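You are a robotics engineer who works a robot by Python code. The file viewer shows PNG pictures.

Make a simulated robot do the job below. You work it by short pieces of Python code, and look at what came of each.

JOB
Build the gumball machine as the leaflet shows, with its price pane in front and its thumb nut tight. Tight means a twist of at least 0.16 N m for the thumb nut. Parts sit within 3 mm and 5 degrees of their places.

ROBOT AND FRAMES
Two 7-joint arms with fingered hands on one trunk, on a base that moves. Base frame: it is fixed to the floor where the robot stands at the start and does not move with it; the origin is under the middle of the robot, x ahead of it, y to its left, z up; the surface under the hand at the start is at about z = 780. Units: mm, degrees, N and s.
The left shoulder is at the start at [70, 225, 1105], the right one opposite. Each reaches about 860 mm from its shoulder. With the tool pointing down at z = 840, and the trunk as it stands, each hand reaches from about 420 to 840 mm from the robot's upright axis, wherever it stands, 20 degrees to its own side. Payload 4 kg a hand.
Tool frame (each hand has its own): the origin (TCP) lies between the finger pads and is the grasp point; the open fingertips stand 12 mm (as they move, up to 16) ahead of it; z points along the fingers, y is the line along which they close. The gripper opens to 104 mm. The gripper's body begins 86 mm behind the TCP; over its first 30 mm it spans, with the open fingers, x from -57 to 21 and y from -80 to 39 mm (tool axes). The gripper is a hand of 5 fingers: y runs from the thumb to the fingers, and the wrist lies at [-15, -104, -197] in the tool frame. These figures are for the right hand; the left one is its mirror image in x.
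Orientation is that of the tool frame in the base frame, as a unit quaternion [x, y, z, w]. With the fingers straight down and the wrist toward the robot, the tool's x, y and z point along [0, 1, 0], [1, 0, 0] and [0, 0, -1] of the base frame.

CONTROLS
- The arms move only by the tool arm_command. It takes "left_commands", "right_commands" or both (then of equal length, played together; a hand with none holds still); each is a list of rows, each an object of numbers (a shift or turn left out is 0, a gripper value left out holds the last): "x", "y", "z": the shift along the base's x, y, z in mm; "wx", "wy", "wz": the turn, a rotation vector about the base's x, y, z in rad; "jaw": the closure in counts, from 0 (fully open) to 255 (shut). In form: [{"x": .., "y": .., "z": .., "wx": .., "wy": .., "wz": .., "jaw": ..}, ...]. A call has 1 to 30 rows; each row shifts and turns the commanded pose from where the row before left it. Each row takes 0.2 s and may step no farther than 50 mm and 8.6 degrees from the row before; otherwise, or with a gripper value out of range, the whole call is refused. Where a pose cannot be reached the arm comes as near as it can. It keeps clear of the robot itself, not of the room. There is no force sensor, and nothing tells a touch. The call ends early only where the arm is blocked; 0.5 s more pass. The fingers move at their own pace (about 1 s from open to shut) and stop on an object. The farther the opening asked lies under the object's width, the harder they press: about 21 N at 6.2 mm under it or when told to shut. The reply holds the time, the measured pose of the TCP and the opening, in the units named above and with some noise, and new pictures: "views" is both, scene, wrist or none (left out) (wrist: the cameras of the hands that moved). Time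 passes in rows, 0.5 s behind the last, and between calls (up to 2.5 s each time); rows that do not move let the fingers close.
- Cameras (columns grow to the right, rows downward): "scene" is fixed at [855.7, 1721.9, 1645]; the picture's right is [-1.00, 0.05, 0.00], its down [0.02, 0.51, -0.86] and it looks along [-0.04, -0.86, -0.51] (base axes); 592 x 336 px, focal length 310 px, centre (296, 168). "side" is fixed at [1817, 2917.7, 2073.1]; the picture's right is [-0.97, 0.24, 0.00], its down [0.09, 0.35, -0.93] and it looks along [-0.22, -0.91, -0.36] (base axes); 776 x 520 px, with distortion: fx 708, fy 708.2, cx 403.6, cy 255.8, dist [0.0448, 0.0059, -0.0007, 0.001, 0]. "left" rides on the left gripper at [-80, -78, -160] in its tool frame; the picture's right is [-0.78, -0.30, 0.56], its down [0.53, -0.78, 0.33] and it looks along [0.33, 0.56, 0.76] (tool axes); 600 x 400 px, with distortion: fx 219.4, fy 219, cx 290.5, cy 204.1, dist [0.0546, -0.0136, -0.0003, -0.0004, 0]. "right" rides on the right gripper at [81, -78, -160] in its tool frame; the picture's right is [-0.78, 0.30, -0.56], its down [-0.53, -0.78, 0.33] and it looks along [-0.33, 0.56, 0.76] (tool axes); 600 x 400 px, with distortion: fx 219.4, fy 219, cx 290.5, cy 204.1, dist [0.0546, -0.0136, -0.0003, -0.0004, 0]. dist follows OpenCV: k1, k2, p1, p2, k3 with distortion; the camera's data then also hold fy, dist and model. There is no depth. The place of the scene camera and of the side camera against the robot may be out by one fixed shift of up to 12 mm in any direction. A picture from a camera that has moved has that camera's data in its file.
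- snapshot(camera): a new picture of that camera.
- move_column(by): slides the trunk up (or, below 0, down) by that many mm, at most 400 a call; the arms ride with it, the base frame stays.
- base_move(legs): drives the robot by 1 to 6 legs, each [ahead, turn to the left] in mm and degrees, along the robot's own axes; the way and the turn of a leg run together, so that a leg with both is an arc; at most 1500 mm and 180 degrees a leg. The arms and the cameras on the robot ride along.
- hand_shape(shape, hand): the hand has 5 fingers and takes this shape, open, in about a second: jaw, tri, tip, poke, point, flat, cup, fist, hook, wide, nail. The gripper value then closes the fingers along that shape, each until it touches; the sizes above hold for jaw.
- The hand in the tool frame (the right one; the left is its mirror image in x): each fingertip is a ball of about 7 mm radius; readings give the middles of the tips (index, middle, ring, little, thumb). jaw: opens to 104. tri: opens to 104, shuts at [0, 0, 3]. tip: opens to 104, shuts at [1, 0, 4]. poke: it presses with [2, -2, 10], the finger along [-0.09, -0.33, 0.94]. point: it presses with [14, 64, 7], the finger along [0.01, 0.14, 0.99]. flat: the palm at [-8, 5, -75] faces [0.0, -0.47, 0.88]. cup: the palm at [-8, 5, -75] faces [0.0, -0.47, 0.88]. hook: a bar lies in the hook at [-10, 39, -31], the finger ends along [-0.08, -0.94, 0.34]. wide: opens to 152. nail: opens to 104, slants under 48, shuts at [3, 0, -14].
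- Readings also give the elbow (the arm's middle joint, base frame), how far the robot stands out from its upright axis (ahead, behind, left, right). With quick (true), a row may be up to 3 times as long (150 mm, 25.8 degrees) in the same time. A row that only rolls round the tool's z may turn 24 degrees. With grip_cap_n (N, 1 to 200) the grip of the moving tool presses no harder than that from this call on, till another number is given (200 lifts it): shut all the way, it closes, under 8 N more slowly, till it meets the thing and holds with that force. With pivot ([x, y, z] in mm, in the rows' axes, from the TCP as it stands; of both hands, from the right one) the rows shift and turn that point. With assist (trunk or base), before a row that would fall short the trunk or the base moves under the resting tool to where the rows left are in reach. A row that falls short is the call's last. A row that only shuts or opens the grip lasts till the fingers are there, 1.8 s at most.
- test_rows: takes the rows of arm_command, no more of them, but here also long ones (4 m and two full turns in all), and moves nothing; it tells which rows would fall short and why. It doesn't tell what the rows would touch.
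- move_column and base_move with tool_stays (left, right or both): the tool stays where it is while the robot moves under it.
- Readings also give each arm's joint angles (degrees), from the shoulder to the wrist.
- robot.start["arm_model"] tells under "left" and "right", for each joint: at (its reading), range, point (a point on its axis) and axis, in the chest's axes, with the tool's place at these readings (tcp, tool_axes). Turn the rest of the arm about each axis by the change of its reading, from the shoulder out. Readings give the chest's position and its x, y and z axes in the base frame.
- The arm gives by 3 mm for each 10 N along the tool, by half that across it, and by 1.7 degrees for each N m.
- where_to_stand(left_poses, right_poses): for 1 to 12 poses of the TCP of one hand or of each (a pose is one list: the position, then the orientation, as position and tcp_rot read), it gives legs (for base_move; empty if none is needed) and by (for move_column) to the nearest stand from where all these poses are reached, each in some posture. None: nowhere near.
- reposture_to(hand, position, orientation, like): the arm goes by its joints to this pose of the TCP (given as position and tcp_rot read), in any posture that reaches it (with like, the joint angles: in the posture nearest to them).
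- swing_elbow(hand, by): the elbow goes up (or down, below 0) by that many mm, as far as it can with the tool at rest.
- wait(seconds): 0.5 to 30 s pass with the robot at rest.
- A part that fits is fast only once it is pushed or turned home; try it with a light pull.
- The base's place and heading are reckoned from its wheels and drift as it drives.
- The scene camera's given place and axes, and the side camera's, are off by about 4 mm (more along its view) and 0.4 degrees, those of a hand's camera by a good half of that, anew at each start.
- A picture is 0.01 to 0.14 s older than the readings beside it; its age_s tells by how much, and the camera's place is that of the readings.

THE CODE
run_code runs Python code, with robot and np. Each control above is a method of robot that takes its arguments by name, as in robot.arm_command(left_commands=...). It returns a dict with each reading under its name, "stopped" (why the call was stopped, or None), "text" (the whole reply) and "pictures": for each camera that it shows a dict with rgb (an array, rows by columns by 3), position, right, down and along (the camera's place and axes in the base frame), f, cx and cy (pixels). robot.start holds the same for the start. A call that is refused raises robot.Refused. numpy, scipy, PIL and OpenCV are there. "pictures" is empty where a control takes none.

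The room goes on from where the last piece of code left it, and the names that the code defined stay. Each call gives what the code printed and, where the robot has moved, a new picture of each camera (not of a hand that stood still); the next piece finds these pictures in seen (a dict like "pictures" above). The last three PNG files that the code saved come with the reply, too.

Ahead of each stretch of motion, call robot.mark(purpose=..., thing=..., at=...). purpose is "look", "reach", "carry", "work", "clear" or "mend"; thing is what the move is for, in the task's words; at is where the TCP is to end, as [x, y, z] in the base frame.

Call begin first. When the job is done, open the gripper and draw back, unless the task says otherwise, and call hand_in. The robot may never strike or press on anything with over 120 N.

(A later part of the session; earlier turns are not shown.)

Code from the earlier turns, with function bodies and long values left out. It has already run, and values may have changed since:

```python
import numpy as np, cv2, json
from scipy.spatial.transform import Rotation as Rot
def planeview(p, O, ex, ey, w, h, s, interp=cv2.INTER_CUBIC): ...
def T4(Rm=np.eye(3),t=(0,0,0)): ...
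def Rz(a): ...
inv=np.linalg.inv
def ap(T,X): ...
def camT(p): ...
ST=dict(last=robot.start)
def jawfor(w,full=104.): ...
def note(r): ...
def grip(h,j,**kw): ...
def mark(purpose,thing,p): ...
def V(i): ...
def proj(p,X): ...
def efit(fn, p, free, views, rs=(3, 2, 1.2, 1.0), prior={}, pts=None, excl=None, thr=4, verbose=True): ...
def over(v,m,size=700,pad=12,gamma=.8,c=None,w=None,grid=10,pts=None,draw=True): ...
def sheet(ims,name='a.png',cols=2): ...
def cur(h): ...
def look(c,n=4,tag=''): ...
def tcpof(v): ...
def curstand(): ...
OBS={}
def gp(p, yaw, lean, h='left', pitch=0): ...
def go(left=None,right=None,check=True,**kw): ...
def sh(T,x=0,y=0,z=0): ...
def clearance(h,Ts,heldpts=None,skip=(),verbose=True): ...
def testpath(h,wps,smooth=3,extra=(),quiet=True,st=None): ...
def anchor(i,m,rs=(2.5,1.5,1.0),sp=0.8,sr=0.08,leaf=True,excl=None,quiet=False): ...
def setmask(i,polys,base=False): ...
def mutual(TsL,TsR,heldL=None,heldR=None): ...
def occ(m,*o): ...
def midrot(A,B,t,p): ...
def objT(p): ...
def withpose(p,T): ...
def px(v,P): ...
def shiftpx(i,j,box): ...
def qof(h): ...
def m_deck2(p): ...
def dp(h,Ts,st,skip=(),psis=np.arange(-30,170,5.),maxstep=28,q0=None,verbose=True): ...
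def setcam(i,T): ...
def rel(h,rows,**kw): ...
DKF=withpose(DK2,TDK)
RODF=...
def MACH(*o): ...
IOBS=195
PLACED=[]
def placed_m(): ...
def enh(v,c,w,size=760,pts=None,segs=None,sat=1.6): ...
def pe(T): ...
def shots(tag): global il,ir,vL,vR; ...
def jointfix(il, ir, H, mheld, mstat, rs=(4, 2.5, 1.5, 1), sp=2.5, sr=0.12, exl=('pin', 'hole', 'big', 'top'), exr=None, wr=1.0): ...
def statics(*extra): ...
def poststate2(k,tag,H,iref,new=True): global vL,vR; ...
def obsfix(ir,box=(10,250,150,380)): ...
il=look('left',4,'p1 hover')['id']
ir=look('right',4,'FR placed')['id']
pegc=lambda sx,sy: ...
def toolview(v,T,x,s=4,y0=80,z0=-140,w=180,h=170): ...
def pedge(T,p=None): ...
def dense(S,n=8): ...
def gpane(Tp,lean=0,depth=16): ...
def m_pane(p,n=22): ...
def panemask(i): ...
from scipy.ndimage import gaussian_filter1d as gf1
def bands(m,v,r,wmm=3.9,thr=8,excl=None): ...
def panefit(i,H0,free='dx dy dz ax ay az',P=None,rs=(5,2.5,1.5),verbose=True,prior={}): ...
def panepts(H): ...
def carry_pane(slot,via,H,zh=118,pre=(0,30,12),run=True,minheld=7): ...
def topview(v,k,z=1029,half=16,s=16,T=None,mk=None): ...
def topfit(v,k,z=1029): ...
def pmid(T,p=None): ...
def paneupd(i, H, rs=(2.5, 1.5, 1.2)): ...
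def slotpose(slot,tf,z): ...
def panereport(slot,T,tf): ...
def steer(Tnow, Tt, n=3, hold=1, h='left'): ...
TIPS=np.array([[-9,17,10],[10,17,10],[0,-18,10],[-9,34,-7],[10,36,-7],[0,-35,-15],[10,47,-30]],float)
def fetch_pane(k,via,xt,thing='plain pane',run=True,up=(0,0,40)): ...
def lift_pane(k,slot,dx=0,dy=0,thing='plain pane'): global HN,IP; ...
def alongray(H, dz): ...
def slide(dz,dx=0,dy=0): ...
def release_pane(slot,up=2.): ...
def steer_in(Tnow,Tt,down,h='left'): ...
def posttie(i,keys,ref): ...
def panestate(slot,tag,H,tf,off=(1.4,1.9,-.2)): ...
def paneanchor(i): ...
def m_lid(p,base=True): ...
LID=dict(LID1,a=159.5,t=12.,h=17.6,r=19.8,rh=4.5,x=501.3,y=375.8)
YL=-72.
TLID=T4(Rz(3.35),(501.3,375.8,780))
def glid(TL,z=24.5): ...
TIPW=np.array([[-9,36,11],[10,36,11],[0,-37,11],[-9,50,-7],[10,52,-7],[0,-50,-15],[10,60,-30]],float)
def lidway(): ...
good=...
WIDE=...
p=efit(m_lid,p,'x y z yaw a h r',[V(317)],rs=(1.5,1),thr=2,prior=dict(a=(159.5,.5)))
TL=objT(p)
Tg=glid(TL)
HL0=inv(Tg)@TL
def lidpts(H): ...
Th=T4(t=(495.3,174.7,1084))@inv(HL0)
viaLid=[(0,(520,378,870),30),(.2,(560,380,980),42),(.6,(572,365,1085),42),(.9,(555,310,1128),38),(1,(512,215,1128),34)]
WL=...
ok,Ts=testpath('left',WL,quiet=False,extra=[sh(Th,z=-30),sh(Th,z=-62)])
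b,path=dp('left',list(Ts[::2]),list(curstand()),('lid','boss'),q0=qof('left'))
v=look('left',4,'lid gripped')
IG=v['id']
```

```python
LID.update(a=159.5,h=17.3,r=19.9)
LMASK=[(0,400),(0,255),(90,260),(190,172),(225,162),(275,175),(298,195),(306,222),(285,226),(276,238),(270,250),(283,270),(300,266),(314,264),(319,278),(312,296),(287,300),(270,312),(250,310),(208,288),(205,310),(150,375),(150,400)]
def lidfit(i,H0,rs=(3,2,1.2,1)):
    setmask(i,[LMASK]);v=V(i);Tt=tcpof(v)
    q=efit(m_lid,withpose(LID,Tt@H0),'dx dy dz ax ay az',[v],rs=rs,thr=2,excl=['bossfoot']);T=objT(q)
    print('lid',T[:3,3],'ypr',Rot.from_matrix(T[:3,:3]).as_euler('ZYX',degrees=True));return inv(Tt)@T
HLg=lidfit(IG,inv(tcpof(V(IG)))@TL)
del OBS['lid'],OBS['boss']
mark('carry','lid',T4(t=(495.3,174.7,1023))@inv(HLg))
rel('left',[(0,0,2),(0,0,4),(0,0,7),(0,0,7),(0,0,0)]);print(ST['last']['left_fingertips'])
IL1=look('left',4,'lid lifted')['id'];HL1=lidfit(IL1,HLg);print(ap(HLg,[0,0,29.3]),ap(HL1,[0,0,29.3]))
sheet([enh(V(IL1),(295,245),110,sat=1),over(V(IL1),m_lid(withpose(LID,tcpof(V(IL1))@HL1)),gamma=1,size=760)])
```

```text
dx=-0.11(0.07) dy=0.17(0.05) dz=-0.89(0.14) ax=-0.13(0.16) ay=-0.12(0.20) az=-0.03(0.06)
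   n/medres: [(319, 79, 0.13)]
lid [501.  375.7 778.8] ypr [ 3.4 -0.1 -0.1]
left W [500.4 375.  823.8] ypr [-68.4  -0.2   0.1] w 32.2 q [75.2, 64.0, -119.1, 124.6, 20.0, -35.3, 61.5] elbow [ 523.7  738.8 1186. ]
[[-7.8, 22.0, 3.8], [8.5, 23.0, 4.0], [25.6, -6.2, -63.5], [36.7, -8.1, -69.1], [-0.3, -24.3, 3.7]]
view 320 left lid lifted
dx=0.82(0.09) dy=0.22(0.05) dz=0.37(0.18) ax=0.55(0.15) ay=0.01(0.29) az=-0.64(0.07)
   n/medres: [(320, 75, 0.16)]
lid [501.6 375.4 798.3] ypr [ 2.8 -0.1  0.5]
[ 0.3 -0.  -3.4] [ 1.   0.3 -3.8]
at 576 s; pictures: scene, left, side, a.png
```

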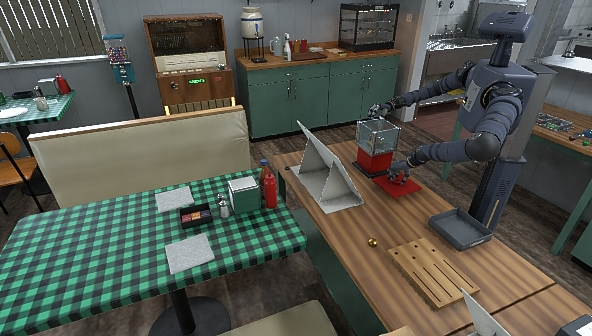

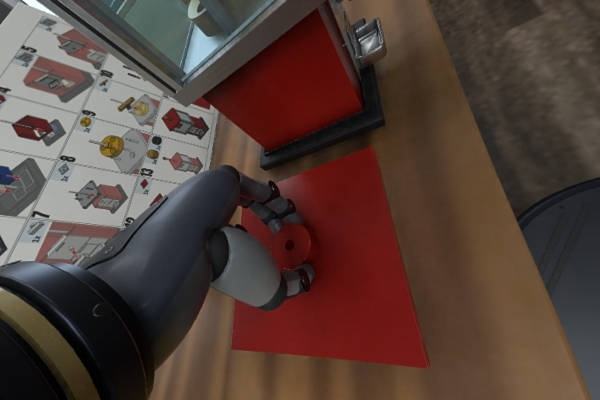

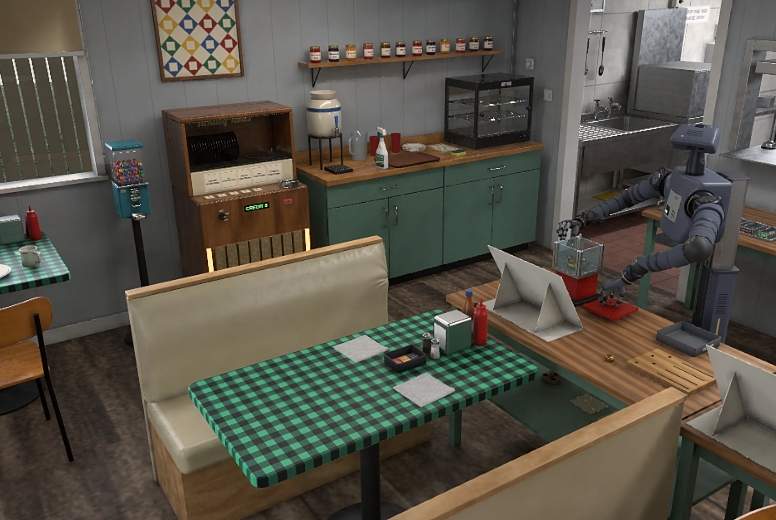

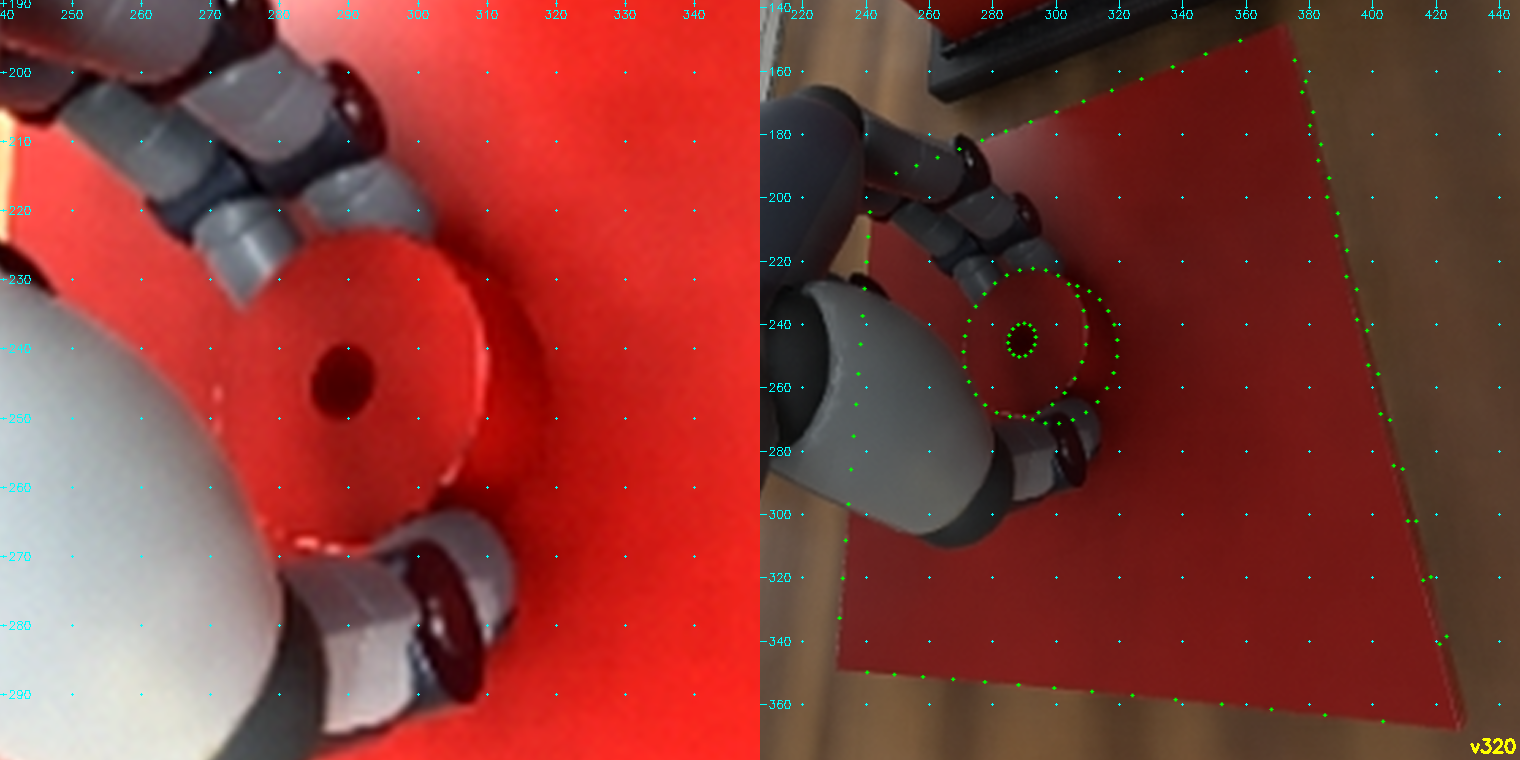

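```python
note(robot.wait(seconds=2));print(ST['last']['left_fingertips'])
IL2=look('left',4,'lid lifted 2')['id'];HL2=lidfit(IL2,HL1);print(ap(HL1,[0,0,29.3]),ap(HL2,[0,0,29.3]),shiftpx(IL1,IL2,(280,234,300,256)))
```

```text
[[-7.8, 22.0, 3.8], [8.5, 23.0, 4.0], [25.0, -5.1, -64.5], [36.9, -5.5, -71.5], [-0.3, -24.3, 3.7]]
view 321 left lid lifted 2
dx=-0.06(0.10) dy=0.01(0.06) dz=-0.07(0.19) ax=-0.00(0.16) ay=0.19(0.30) az=0.04(0.08)
   n/medres: [(321, 74, 0.16)]
lid [501.7 376.4 798.6] ypr [2.8 0.  0.5]
[ 1.   0.3 -3.8] [ 1.1  0.3 -3.7] [0.01, 0.0, 0.0]
at 578 s; pictures: scene, side
```

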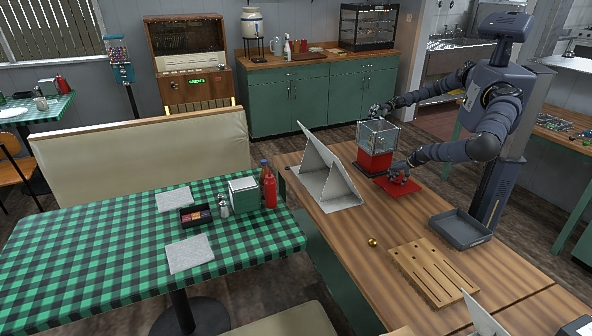

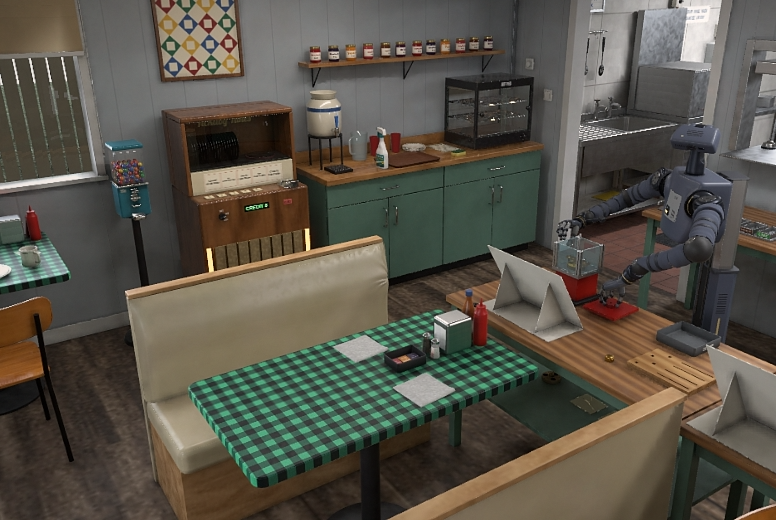

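```python
Tc=cur('left');Th=T4(t=(495.0,174.6,1088))@inv(HL2)
viaLid=[(0,(518,380,872),24),(.2,(556,384,980),36),(.6,(570,368,1088),36),(.9,(555,312,1134),34),(1,(512,215,1132),30)]
WL=[(midrot(Tc,Th,t,P),v,255,7) for t,P,v in viaLid]+[(sh(Th,1,5,10),20,255),(Th,10,255)]
ok,Ts=testpath('left',WL,quiet=False,extra=[sh(Th,z=-30),sh(Th,z=-66)]);c=clearance('left',Ts,lidpts(HL2));mu=mutual(Ts,[cur('right')]*len(Ts),lidpts(HL2));print(min(mu))
if ok and c[:,0].min()>15 and c[:,1].min()>9 and min(mu)>18:
    go(left=WL,hold=2);print([l for l in ST['last']['text'].split('\n') if 'reach' in l or 'short' in l or 'allow' in l],ST['last']['left_fingertips'])
    shots('lid hover');HL=lidfit(il,HL2);print(ap(HL,[0,0,29.3]));T=tcpof(V(il))@HL
    sheet([over(V(il),m_lid(withpose(LID,T)),gamma=1,size=760),enh(V(ir),(160,100),240,sat=1)])
```

```text
left every row is in reach
hand [72, 78, 94, 103, 107, 106, 106, 109, 118, 134, 141, 142, 142, 137, 131, 112, 97, 87, 79, 73, 70]
held [18, 23, 39, 58, 54, 50, 53, 52, 47, 42, 47, 59, 60, 42, 32, 31, 29, 26, 20, 15, 12]
89
left W [ 494.3  172.8 1112.7] ypr [-71.5   0.4  -0.3] w 32.0 q [117.0, 33.3, -108.9, 112.8, 82.7, -49.9, 47.5] elbow [ 543.5  577.2 1364.2]
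   err [ 0.4 -1.7 -0.9] [-0.1  0.2 -0.2] rows 22
["left joints allow a turn about the tool's z of: [190.0, -170.0]"] [[-9.5, 21.7, 3.7], [8.6, 21.8, 3.1], [24.7, -3.7, -65.4], [36.9, -5.5, -71.5], [0.0, -24.3, 3.4]]
view 322 left lid hover
view 323 right lid hover obs
obs sway (0.09, 0.31, -0.06)
dx=0.58(0.08) dy=0.25(0.06) dz=-0.33(0.14) ax=-1.24(0.19) ay=-0.11(0.20) az=-1.71(0.07)
   n/medres: [(322, 76, 0.14)]
lid [ 495.9  173.1 1086.8] ypr [-2.   0.1 -1.4]
[ 1.9 -0.3 -3.4]
at 582 s; pictures: scene, left, side, a.png
```

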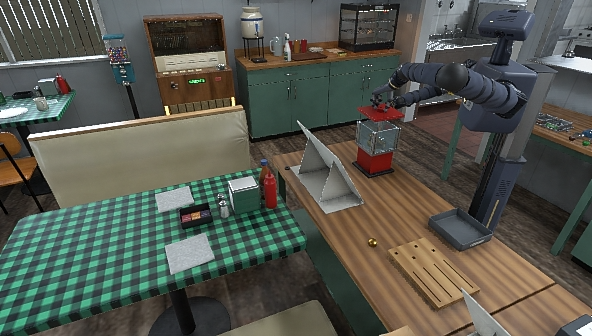

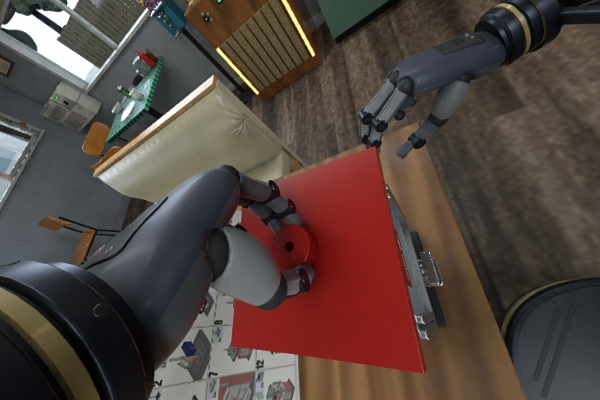

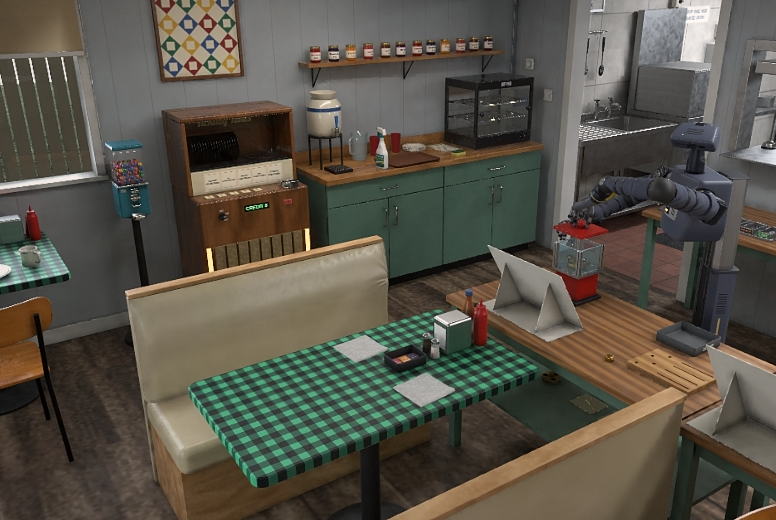

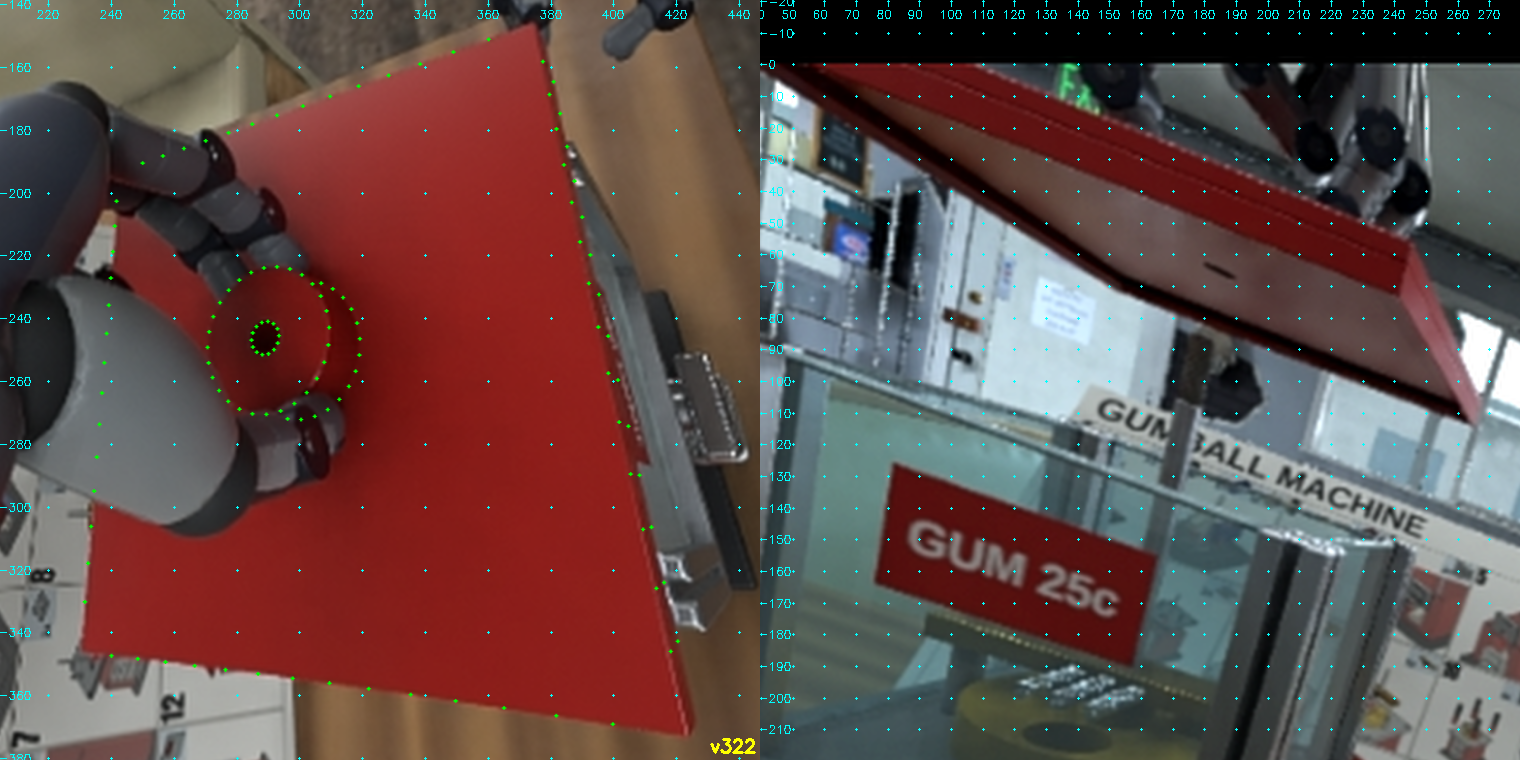

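```python
LIDPOLY=[(228,350),(240,190),(378,142),(430,378)]
def lidanchor(i,H):
    setmask(i,[LMASK]);v=V(i);T=tcpof(v)@H
    q=proj(v,ap(T,np.array([[x,y,z] for x in(-82,82) for y in(-82,82) for z in(0,12)])));hull=cv2.convexHull(q.astype(np.float32))[:,0]
    setmask(i,[LMASK,hull.round()]);oc=[*MACH(),*placed_m()]
    anchor(i,[occ(m_deck2(DKF),*oc)],rs=(2,1.5,1),sp=1.5,sr=.1,leaf=True,excl=['pin','hole','big','top','post'])
    print('true-read',tcpof(V(i))[:3,3]-cur('left')[:3,3]);setmask(i,[LMASK])
C=camT(V(il));C[:3,3]+=(.8,1.2,.6);setcam(il,C)
lidanchor(il,HL);T=tcpof(V(il))@HL;print(T[:3,3],Rot.from_matrix(T[:3,:3]).as_euler('ZYX',degrees=True))
print(topfit(V(il),'FL'))
w=V(ir);m=m_lid(withpose(LID,T))
sheet([enh(w,(180,75),50,pts=[ap(T,[0,0,7]),[495.5,174.8,1075.6]]),enh(w,(250,90),70),over(w,m,gamma=.8,size=760),enh(V(il),(410,290),120,segs=pe(PLACED[3])+pe(PLACED[2]))])
```

```text
anchor 322 n [14] 83 shift W [-1.02, 0.68, 0.05] rot [0.02, 0.01, -0.01] med 0.02
true-read [-0.3  1.8  0.6]
[ 495.7  174.9 1087.4] [-2.   0.1 -1.4]
[-1.2 -0.1  3.   0.3]
at 582 s; pictures: a.png
```

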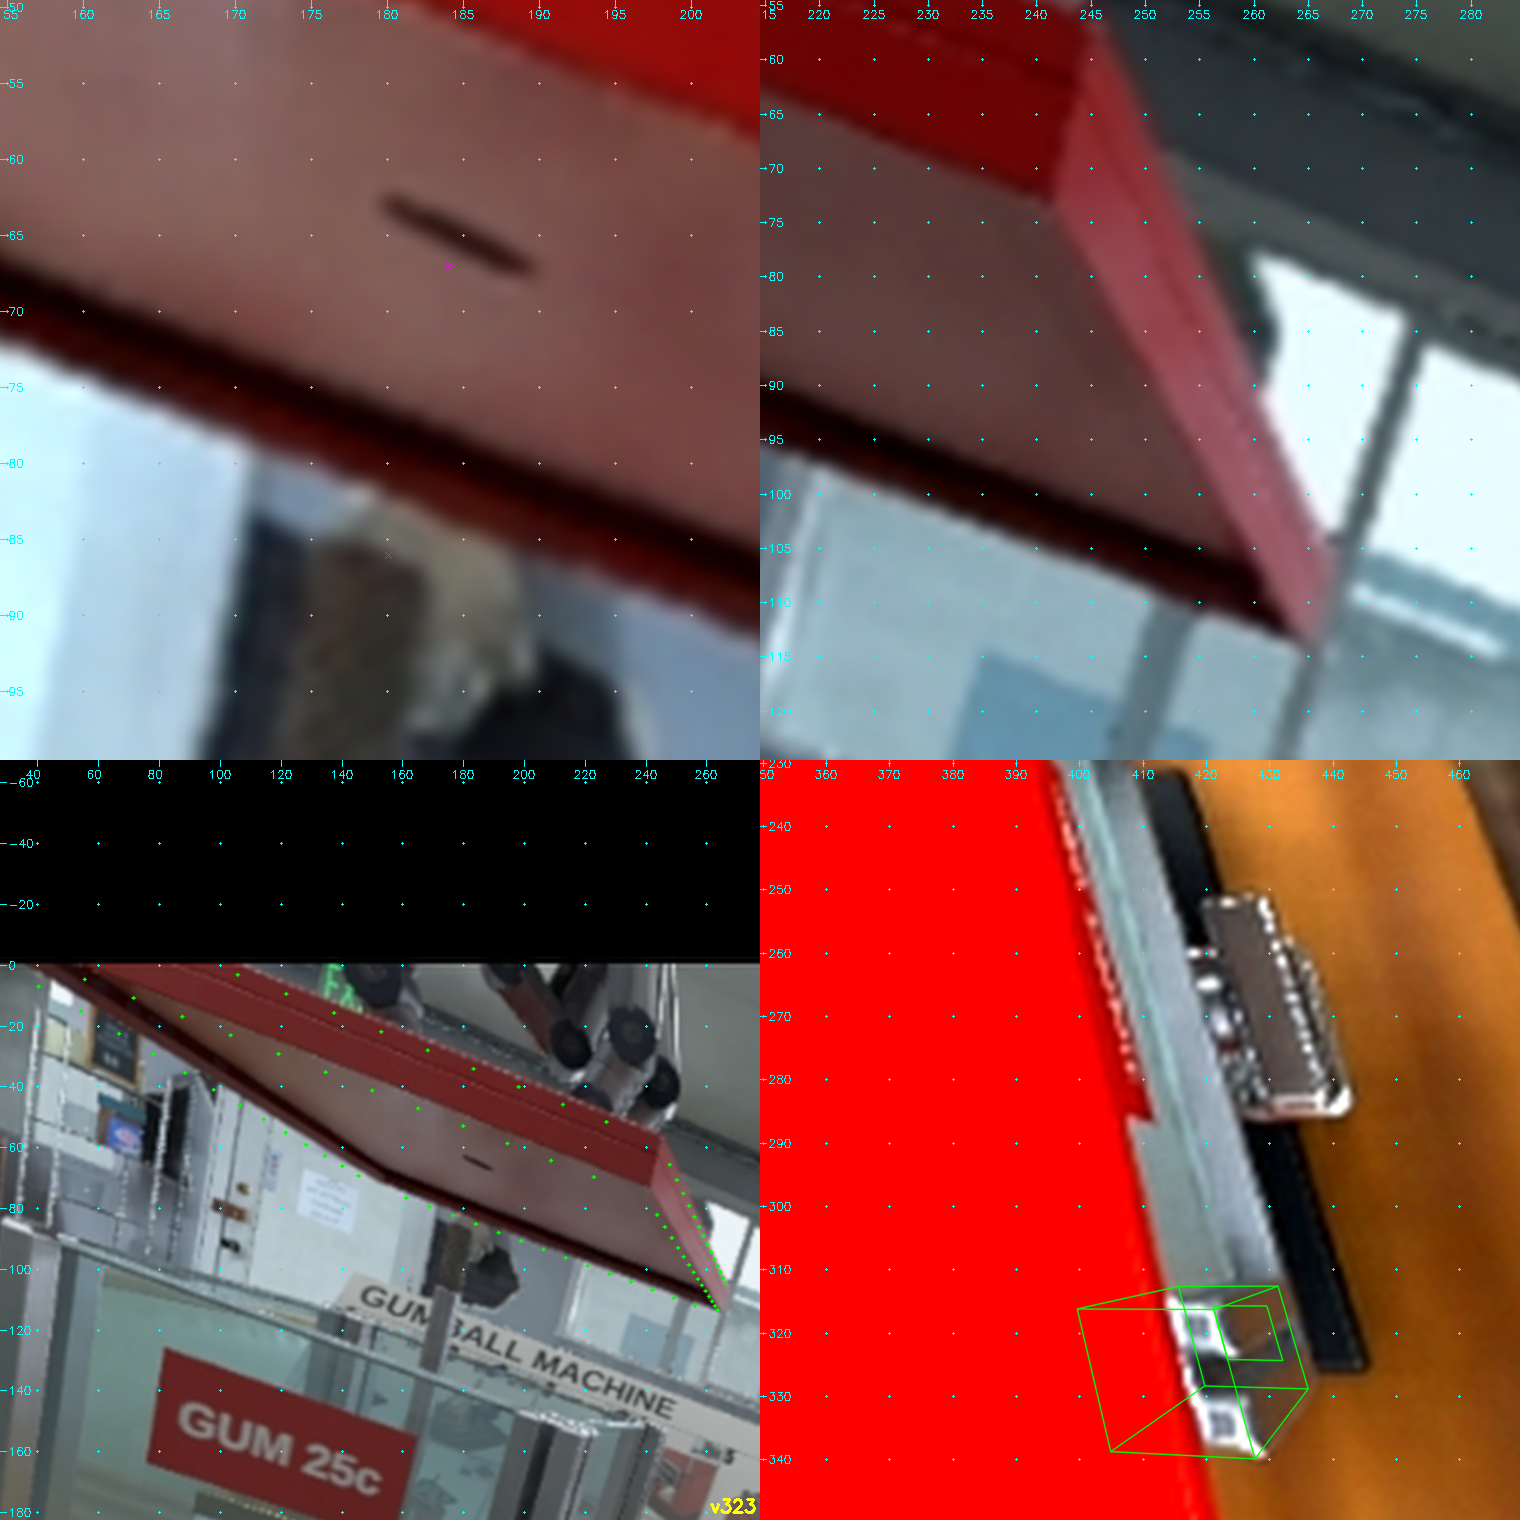

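```python
print(RODF)
setmask(ir,[[(185,0),(260,0),(262,52),(240,52),(185,28)]])
def lidjoint(T0,rs=(5,3,2,1.2)):
    q=efit(m_lid,withpose(LID,T0),'dx dy dz ax ay az',[V(il),V(ir)],rs=rs,thr=2,excl={il:['bossfoot'],ir:['boss','hole']});T=objT(q)
    print('lid',T[:3,3],'ypr',Rot.from_matrix(T[:3,:3]).as_euler('ZYX',degrees=True),'hole',ap(T,[0,0,7]),px(V(ir),ap(T,[0,0,7])));return T
T=lidjoint(T4(Rz(-2),(495.7,174.9,1088.5)))
for i in(IOBS,299,318,ir):
    im=planeview(V(i),[495.5-.39*12,174.8+.92*12,1080],[.39,-.92,0],[0,0,-1],24,50,8).astype(float).mean(2)
    for z0,z1 in((1072,1060),(1052,1042)):
        pr=im[(1080-z0)*8:(1080-z1)*8].mean(0);g=gf1(pr,3,order=1);a=np.abs(g)
        l=a[32:80].argmax()+32;r=a[104:152].argmax()+104;print(i,z0,'edges',l/8-12,r/8-12,'centre',(l+r)/16-12)
sheet([over(V(ir),m_lid(withpose(LID,T)),gamma=.8,size=760),over(V(il),m_lid(withpose(LID,T)),gamma=1,size=760),enh(V(299),(178,100),50,pts=[[495.5,174.8,z] for z in(1075.6,1053,1035)]),enh(V(ir),(178,100),50,pts=[[495.5,174.8,z] for z in(1075.6,1053,1035)])])
```

```text
{'x': 495.5115722636861, 'y': 174.81970982539121, 'z': 1075.5816713736597, 'r': 3.677481554482803, 'bx': -0.354026147021348, 'by': 0.5346237257596053}
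dx=-0.45(0.06) dy=-0.39(0.06) dz=0.98(0.06) ax=-1.06(0.06) ay=0.46(0.05) az=0.10(0.07)
   n/medres: [(322, 68, 0.24), (323, 73, 0.19)]
lid [ 495.3  174.5 1089.5] ypr [-1.9  0.4 -1.1] hole [ 495.3  174.6 1096.5] [184.7  65. ]
228 1072 edges -4.125 3.5 centre -0.3125
228 1052 edges -6.0 2.125 centre -1.9375
299 1072 edges -8.0 4.5 centre -1.75
299 1052 edges -8.0 2.375 centre -2.8125
318 1072 edges -8.0 4.125 centre -1.9375
318 1052 edges -8.0 2.0 centre -3.0
323 1072 edges -8.0 6.875 centre -0.5625
323 1052 edges -8.0 2.0 centre -3.0
at 582 s; pictures: a.png
```

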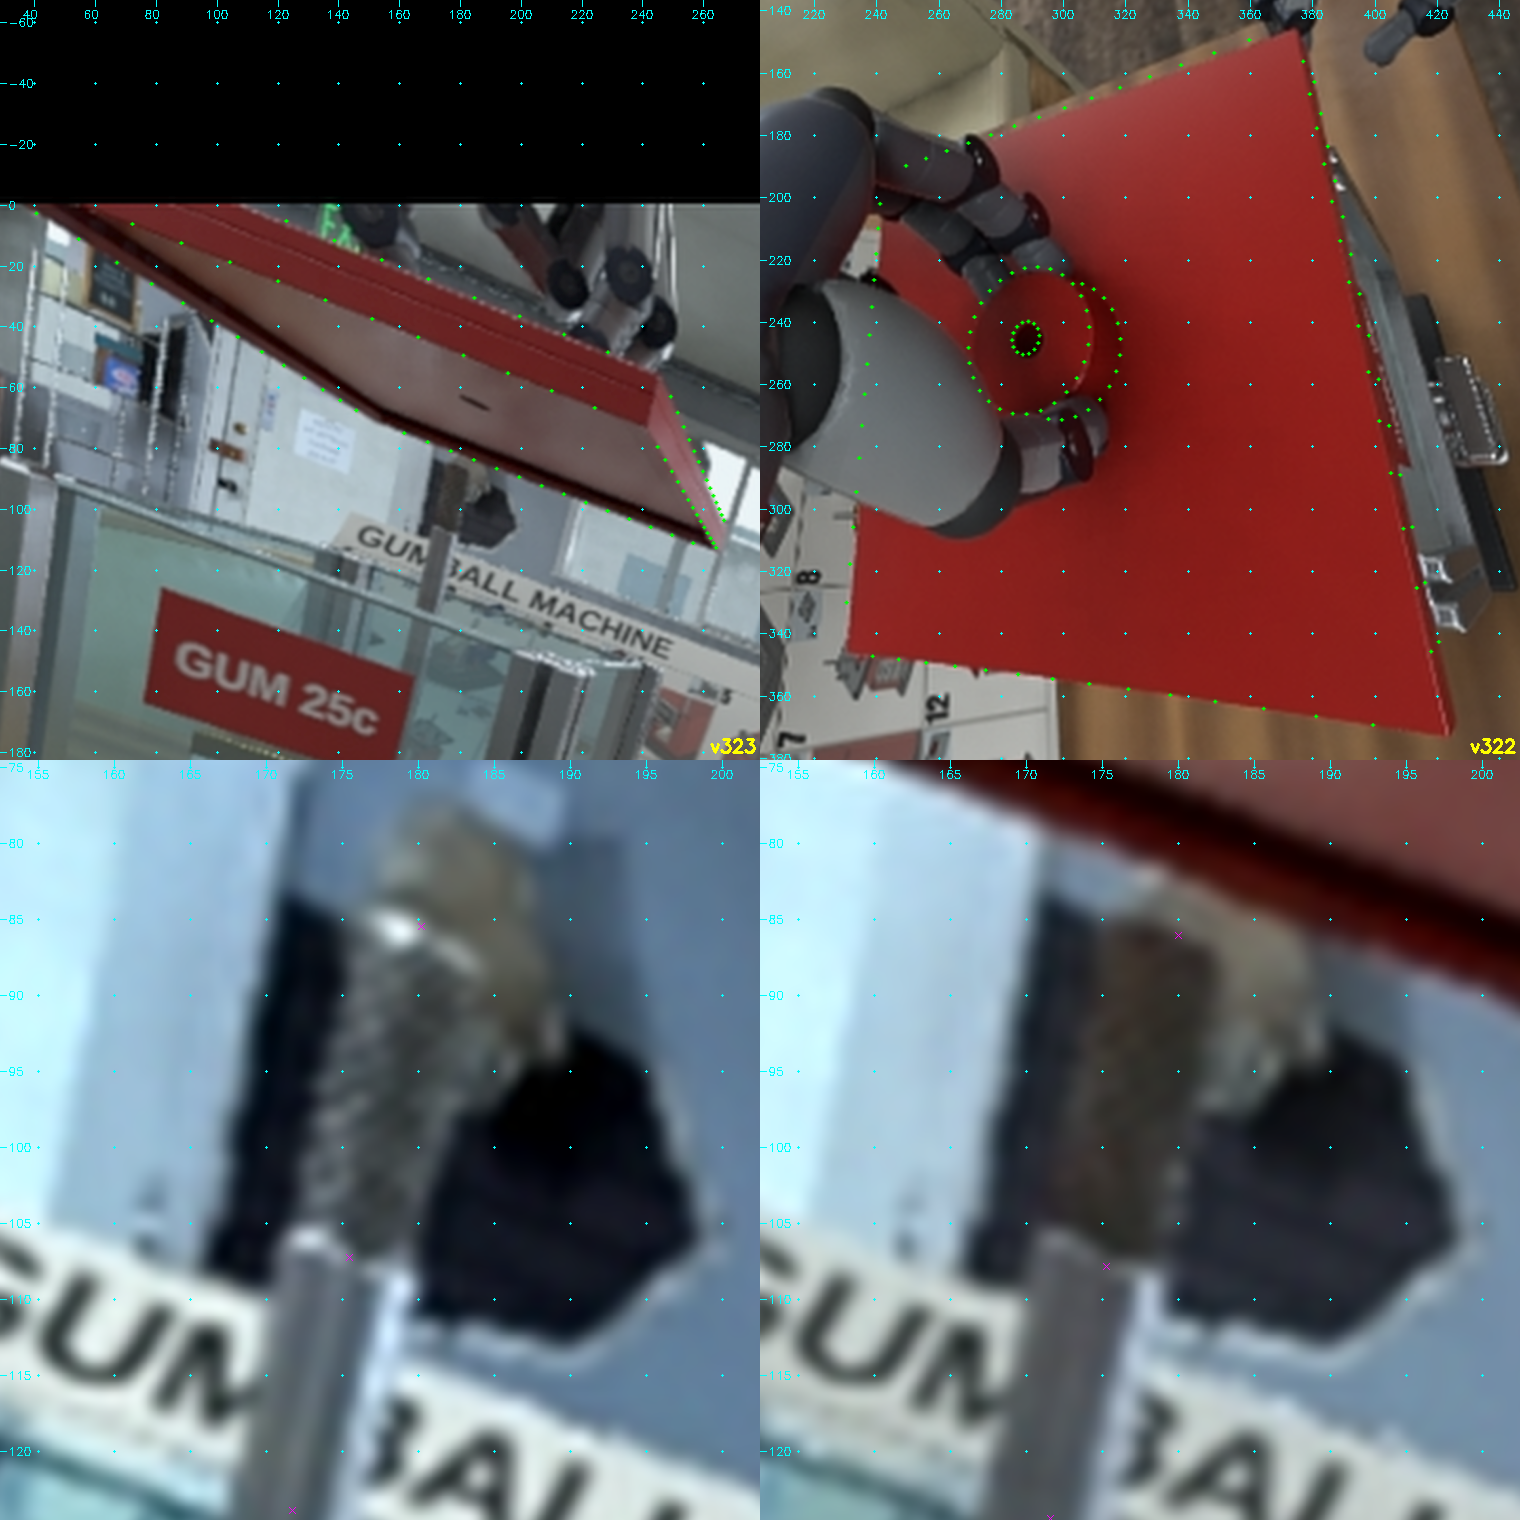

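```python
HL=inv(tcpof(V(il)))@T
steer(T,T4(t=(495.3,175.1,1072)),4)
def lidstate(tag):
    global HL
    shots(tag);C=camT(V(il));C[:3,3]+=(0,1.6,.6);setcam(il,C);print('in-hand',shiftpx(IH,il,(278,234,300,258)),ST['last']['left_fingertips'])
    lidanchor(il,HL);T=tcpof(V(il))@HL;w=V(ir)
    q=proj(w,ap(T,np.array([[x,y,12] for x in(-80,80) for y in(-80,80)])));top=q[np.argsort(q[:,0])]
    setmask(ir,[[(top[0,0]+70,0),(300,0),(300,q[0,1]+25),(q[0,0],q[0,1]-3),(top[0,0]+70,q[0,1]-(q[0,0]-top[0,0]-70)*.4-3)]])
    T=lidjoint(T,rs=(3,2,1.2));HL=inv(tcpof(V(il)))@T
    sheet([over(V(ir),m_lid(withpose(LID,T)),gamma=.8,size=760),over(V(il),m_lid(withpose(LID,T)),gamma=1,size=760),enh(V(ir),px(V(ir),[495,175,T[2,3]+5]),60),enh(V(il),(290,246),40,sat=1)]);return T
IH=il
T=lidstate('lid low')
```

```text
left W [ 493.2  173.6 1095.7] ypr [-69.6  -0.3   0.9] w 32.0 q [116.0, 32.0, -110.2, 113.6, 78.4, -50.7, 52.3] elbow [ 546.3  569.8 1361.1]
view 324 left lid low
view 325 right lid low obs
obs sway (0.1, 0.5, -0.12)
in-hand [0.02, 0.06, -0.06] [[-9.5, 21.7, 3.7], [8.6, 21.8, 3.1], [24.7, -3.7, -65.4], [36.9, -5.5, -71.5], [0.0, -24.3, 3.4]]
anchor 324 n [13] 79 shift W [0.02, 0.06, -0.11] rot [0.05, -0.01, -0.01] med 0.03
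true-read [0.  1.5 0.5]
dx=0.09(0.06) dy=-0.01(0.06) dz=-0.17(0.05) ax=-0.04(0.05) ay=-0.05(0.05) az=-0.05(0.06)
   n/medres: [(324, 69, 0.23), (325, 80, 0.16)]
lid [ 494.9  175.5 1072.1] ypr [-0.1 -0.5 -0.1] hole [ 494.8  175.5 1079.1] [179.9  82.1]
at 584 s; pictures: scene, left, side, a.png
```

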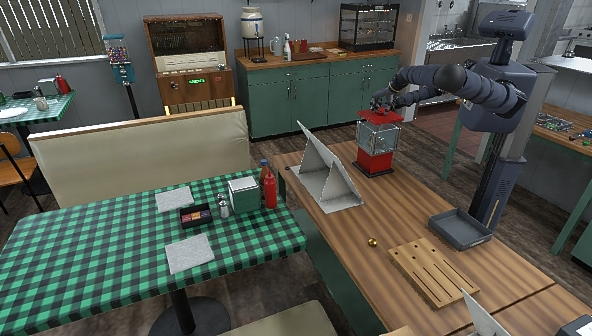

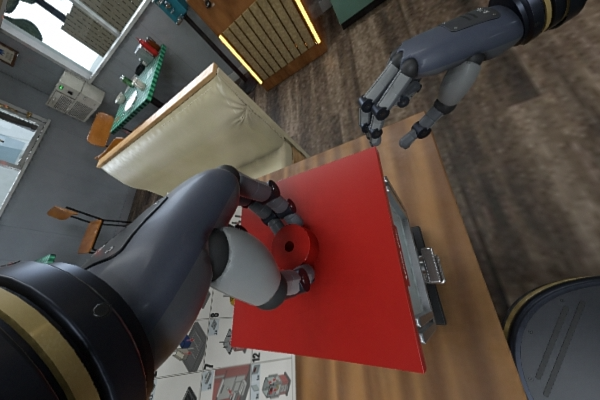

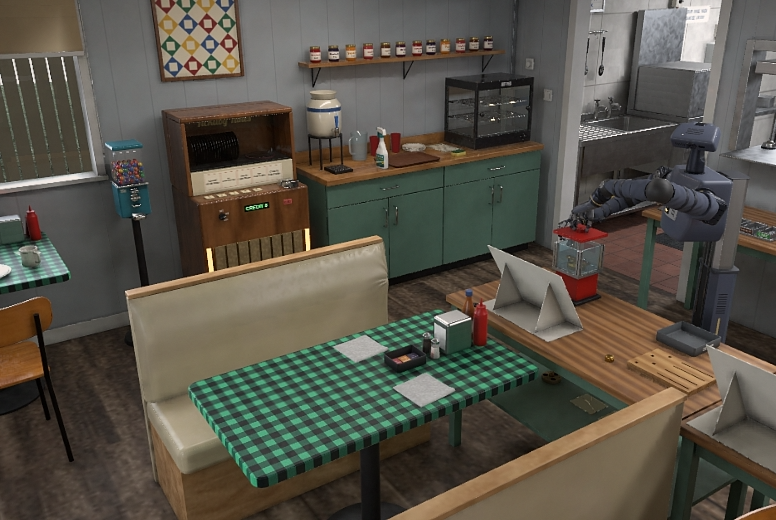

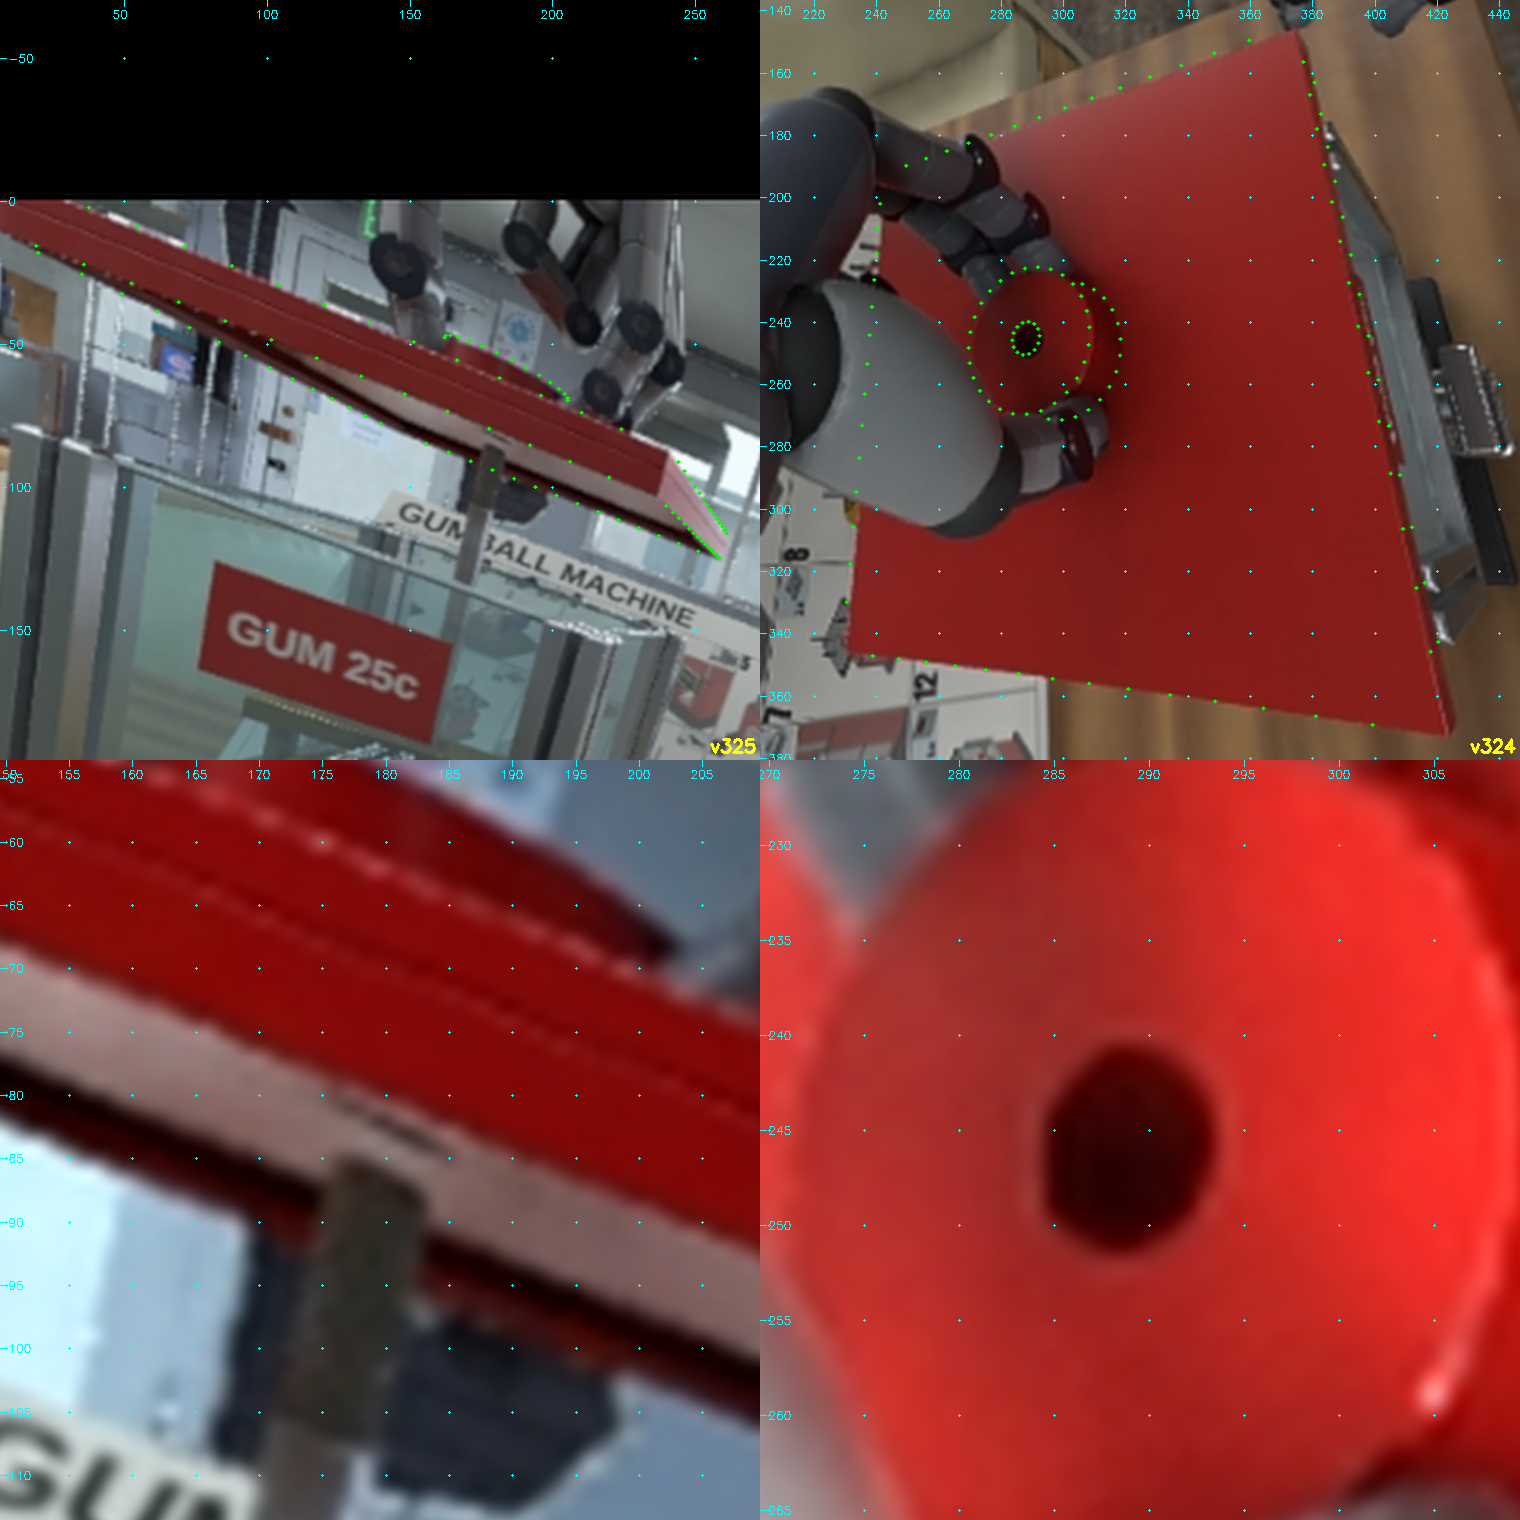

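```python
IH=il
steer_in(T,T4(t=(495.2,175.3,1072)),[2.5,2.5,3,4])
T=lidstate('lid on rod')
```

```text
left W [ 494.7  174.4 1082.2] ypr [-69.6  -0.4   0.2] w 32.0 q [114.7, 31.9, -111.7, 113.5, 76.6, -48.9, 53.3] elbow [ 548.6  567.7 1354. ]
view 326 left lid on rod
view 327 right lid on rod obs
obs sway (0.1, 0.5, -0.12)
in-hand [0.02, 0.06, 0.12] [[-9.5, 21.7, 3.7], [8.6, 21.8, 3.1], [24.7, -3.7, -65.4], [36.9, -5.5, -71.5], [0.0, -24.3, 3.4]]
anchor 326 n [14] 72 shift W [-0.38, -0.57, 0.3] rot [0.2, 0.0, 0.0] med 0.02
true-read [-0.5  0.4  1. ]
dx=-0.53(0.06) dy=-0.18(0.05) dz=0.01(0.06) ax=-0.32(0.06) ay=0.65(0.06) az=0.31(0.06)
   n/medres: [(326, 66, 0.19), (327, 81, 0.3)]
lid [ 495.   174.8 1059.1] ypr [ 0.1  0.9 -0.6] hole [ 495.1  174.9 1066.1] [177.9  95.2]
at 585 s; pictures: scene, left, side, a.png
```

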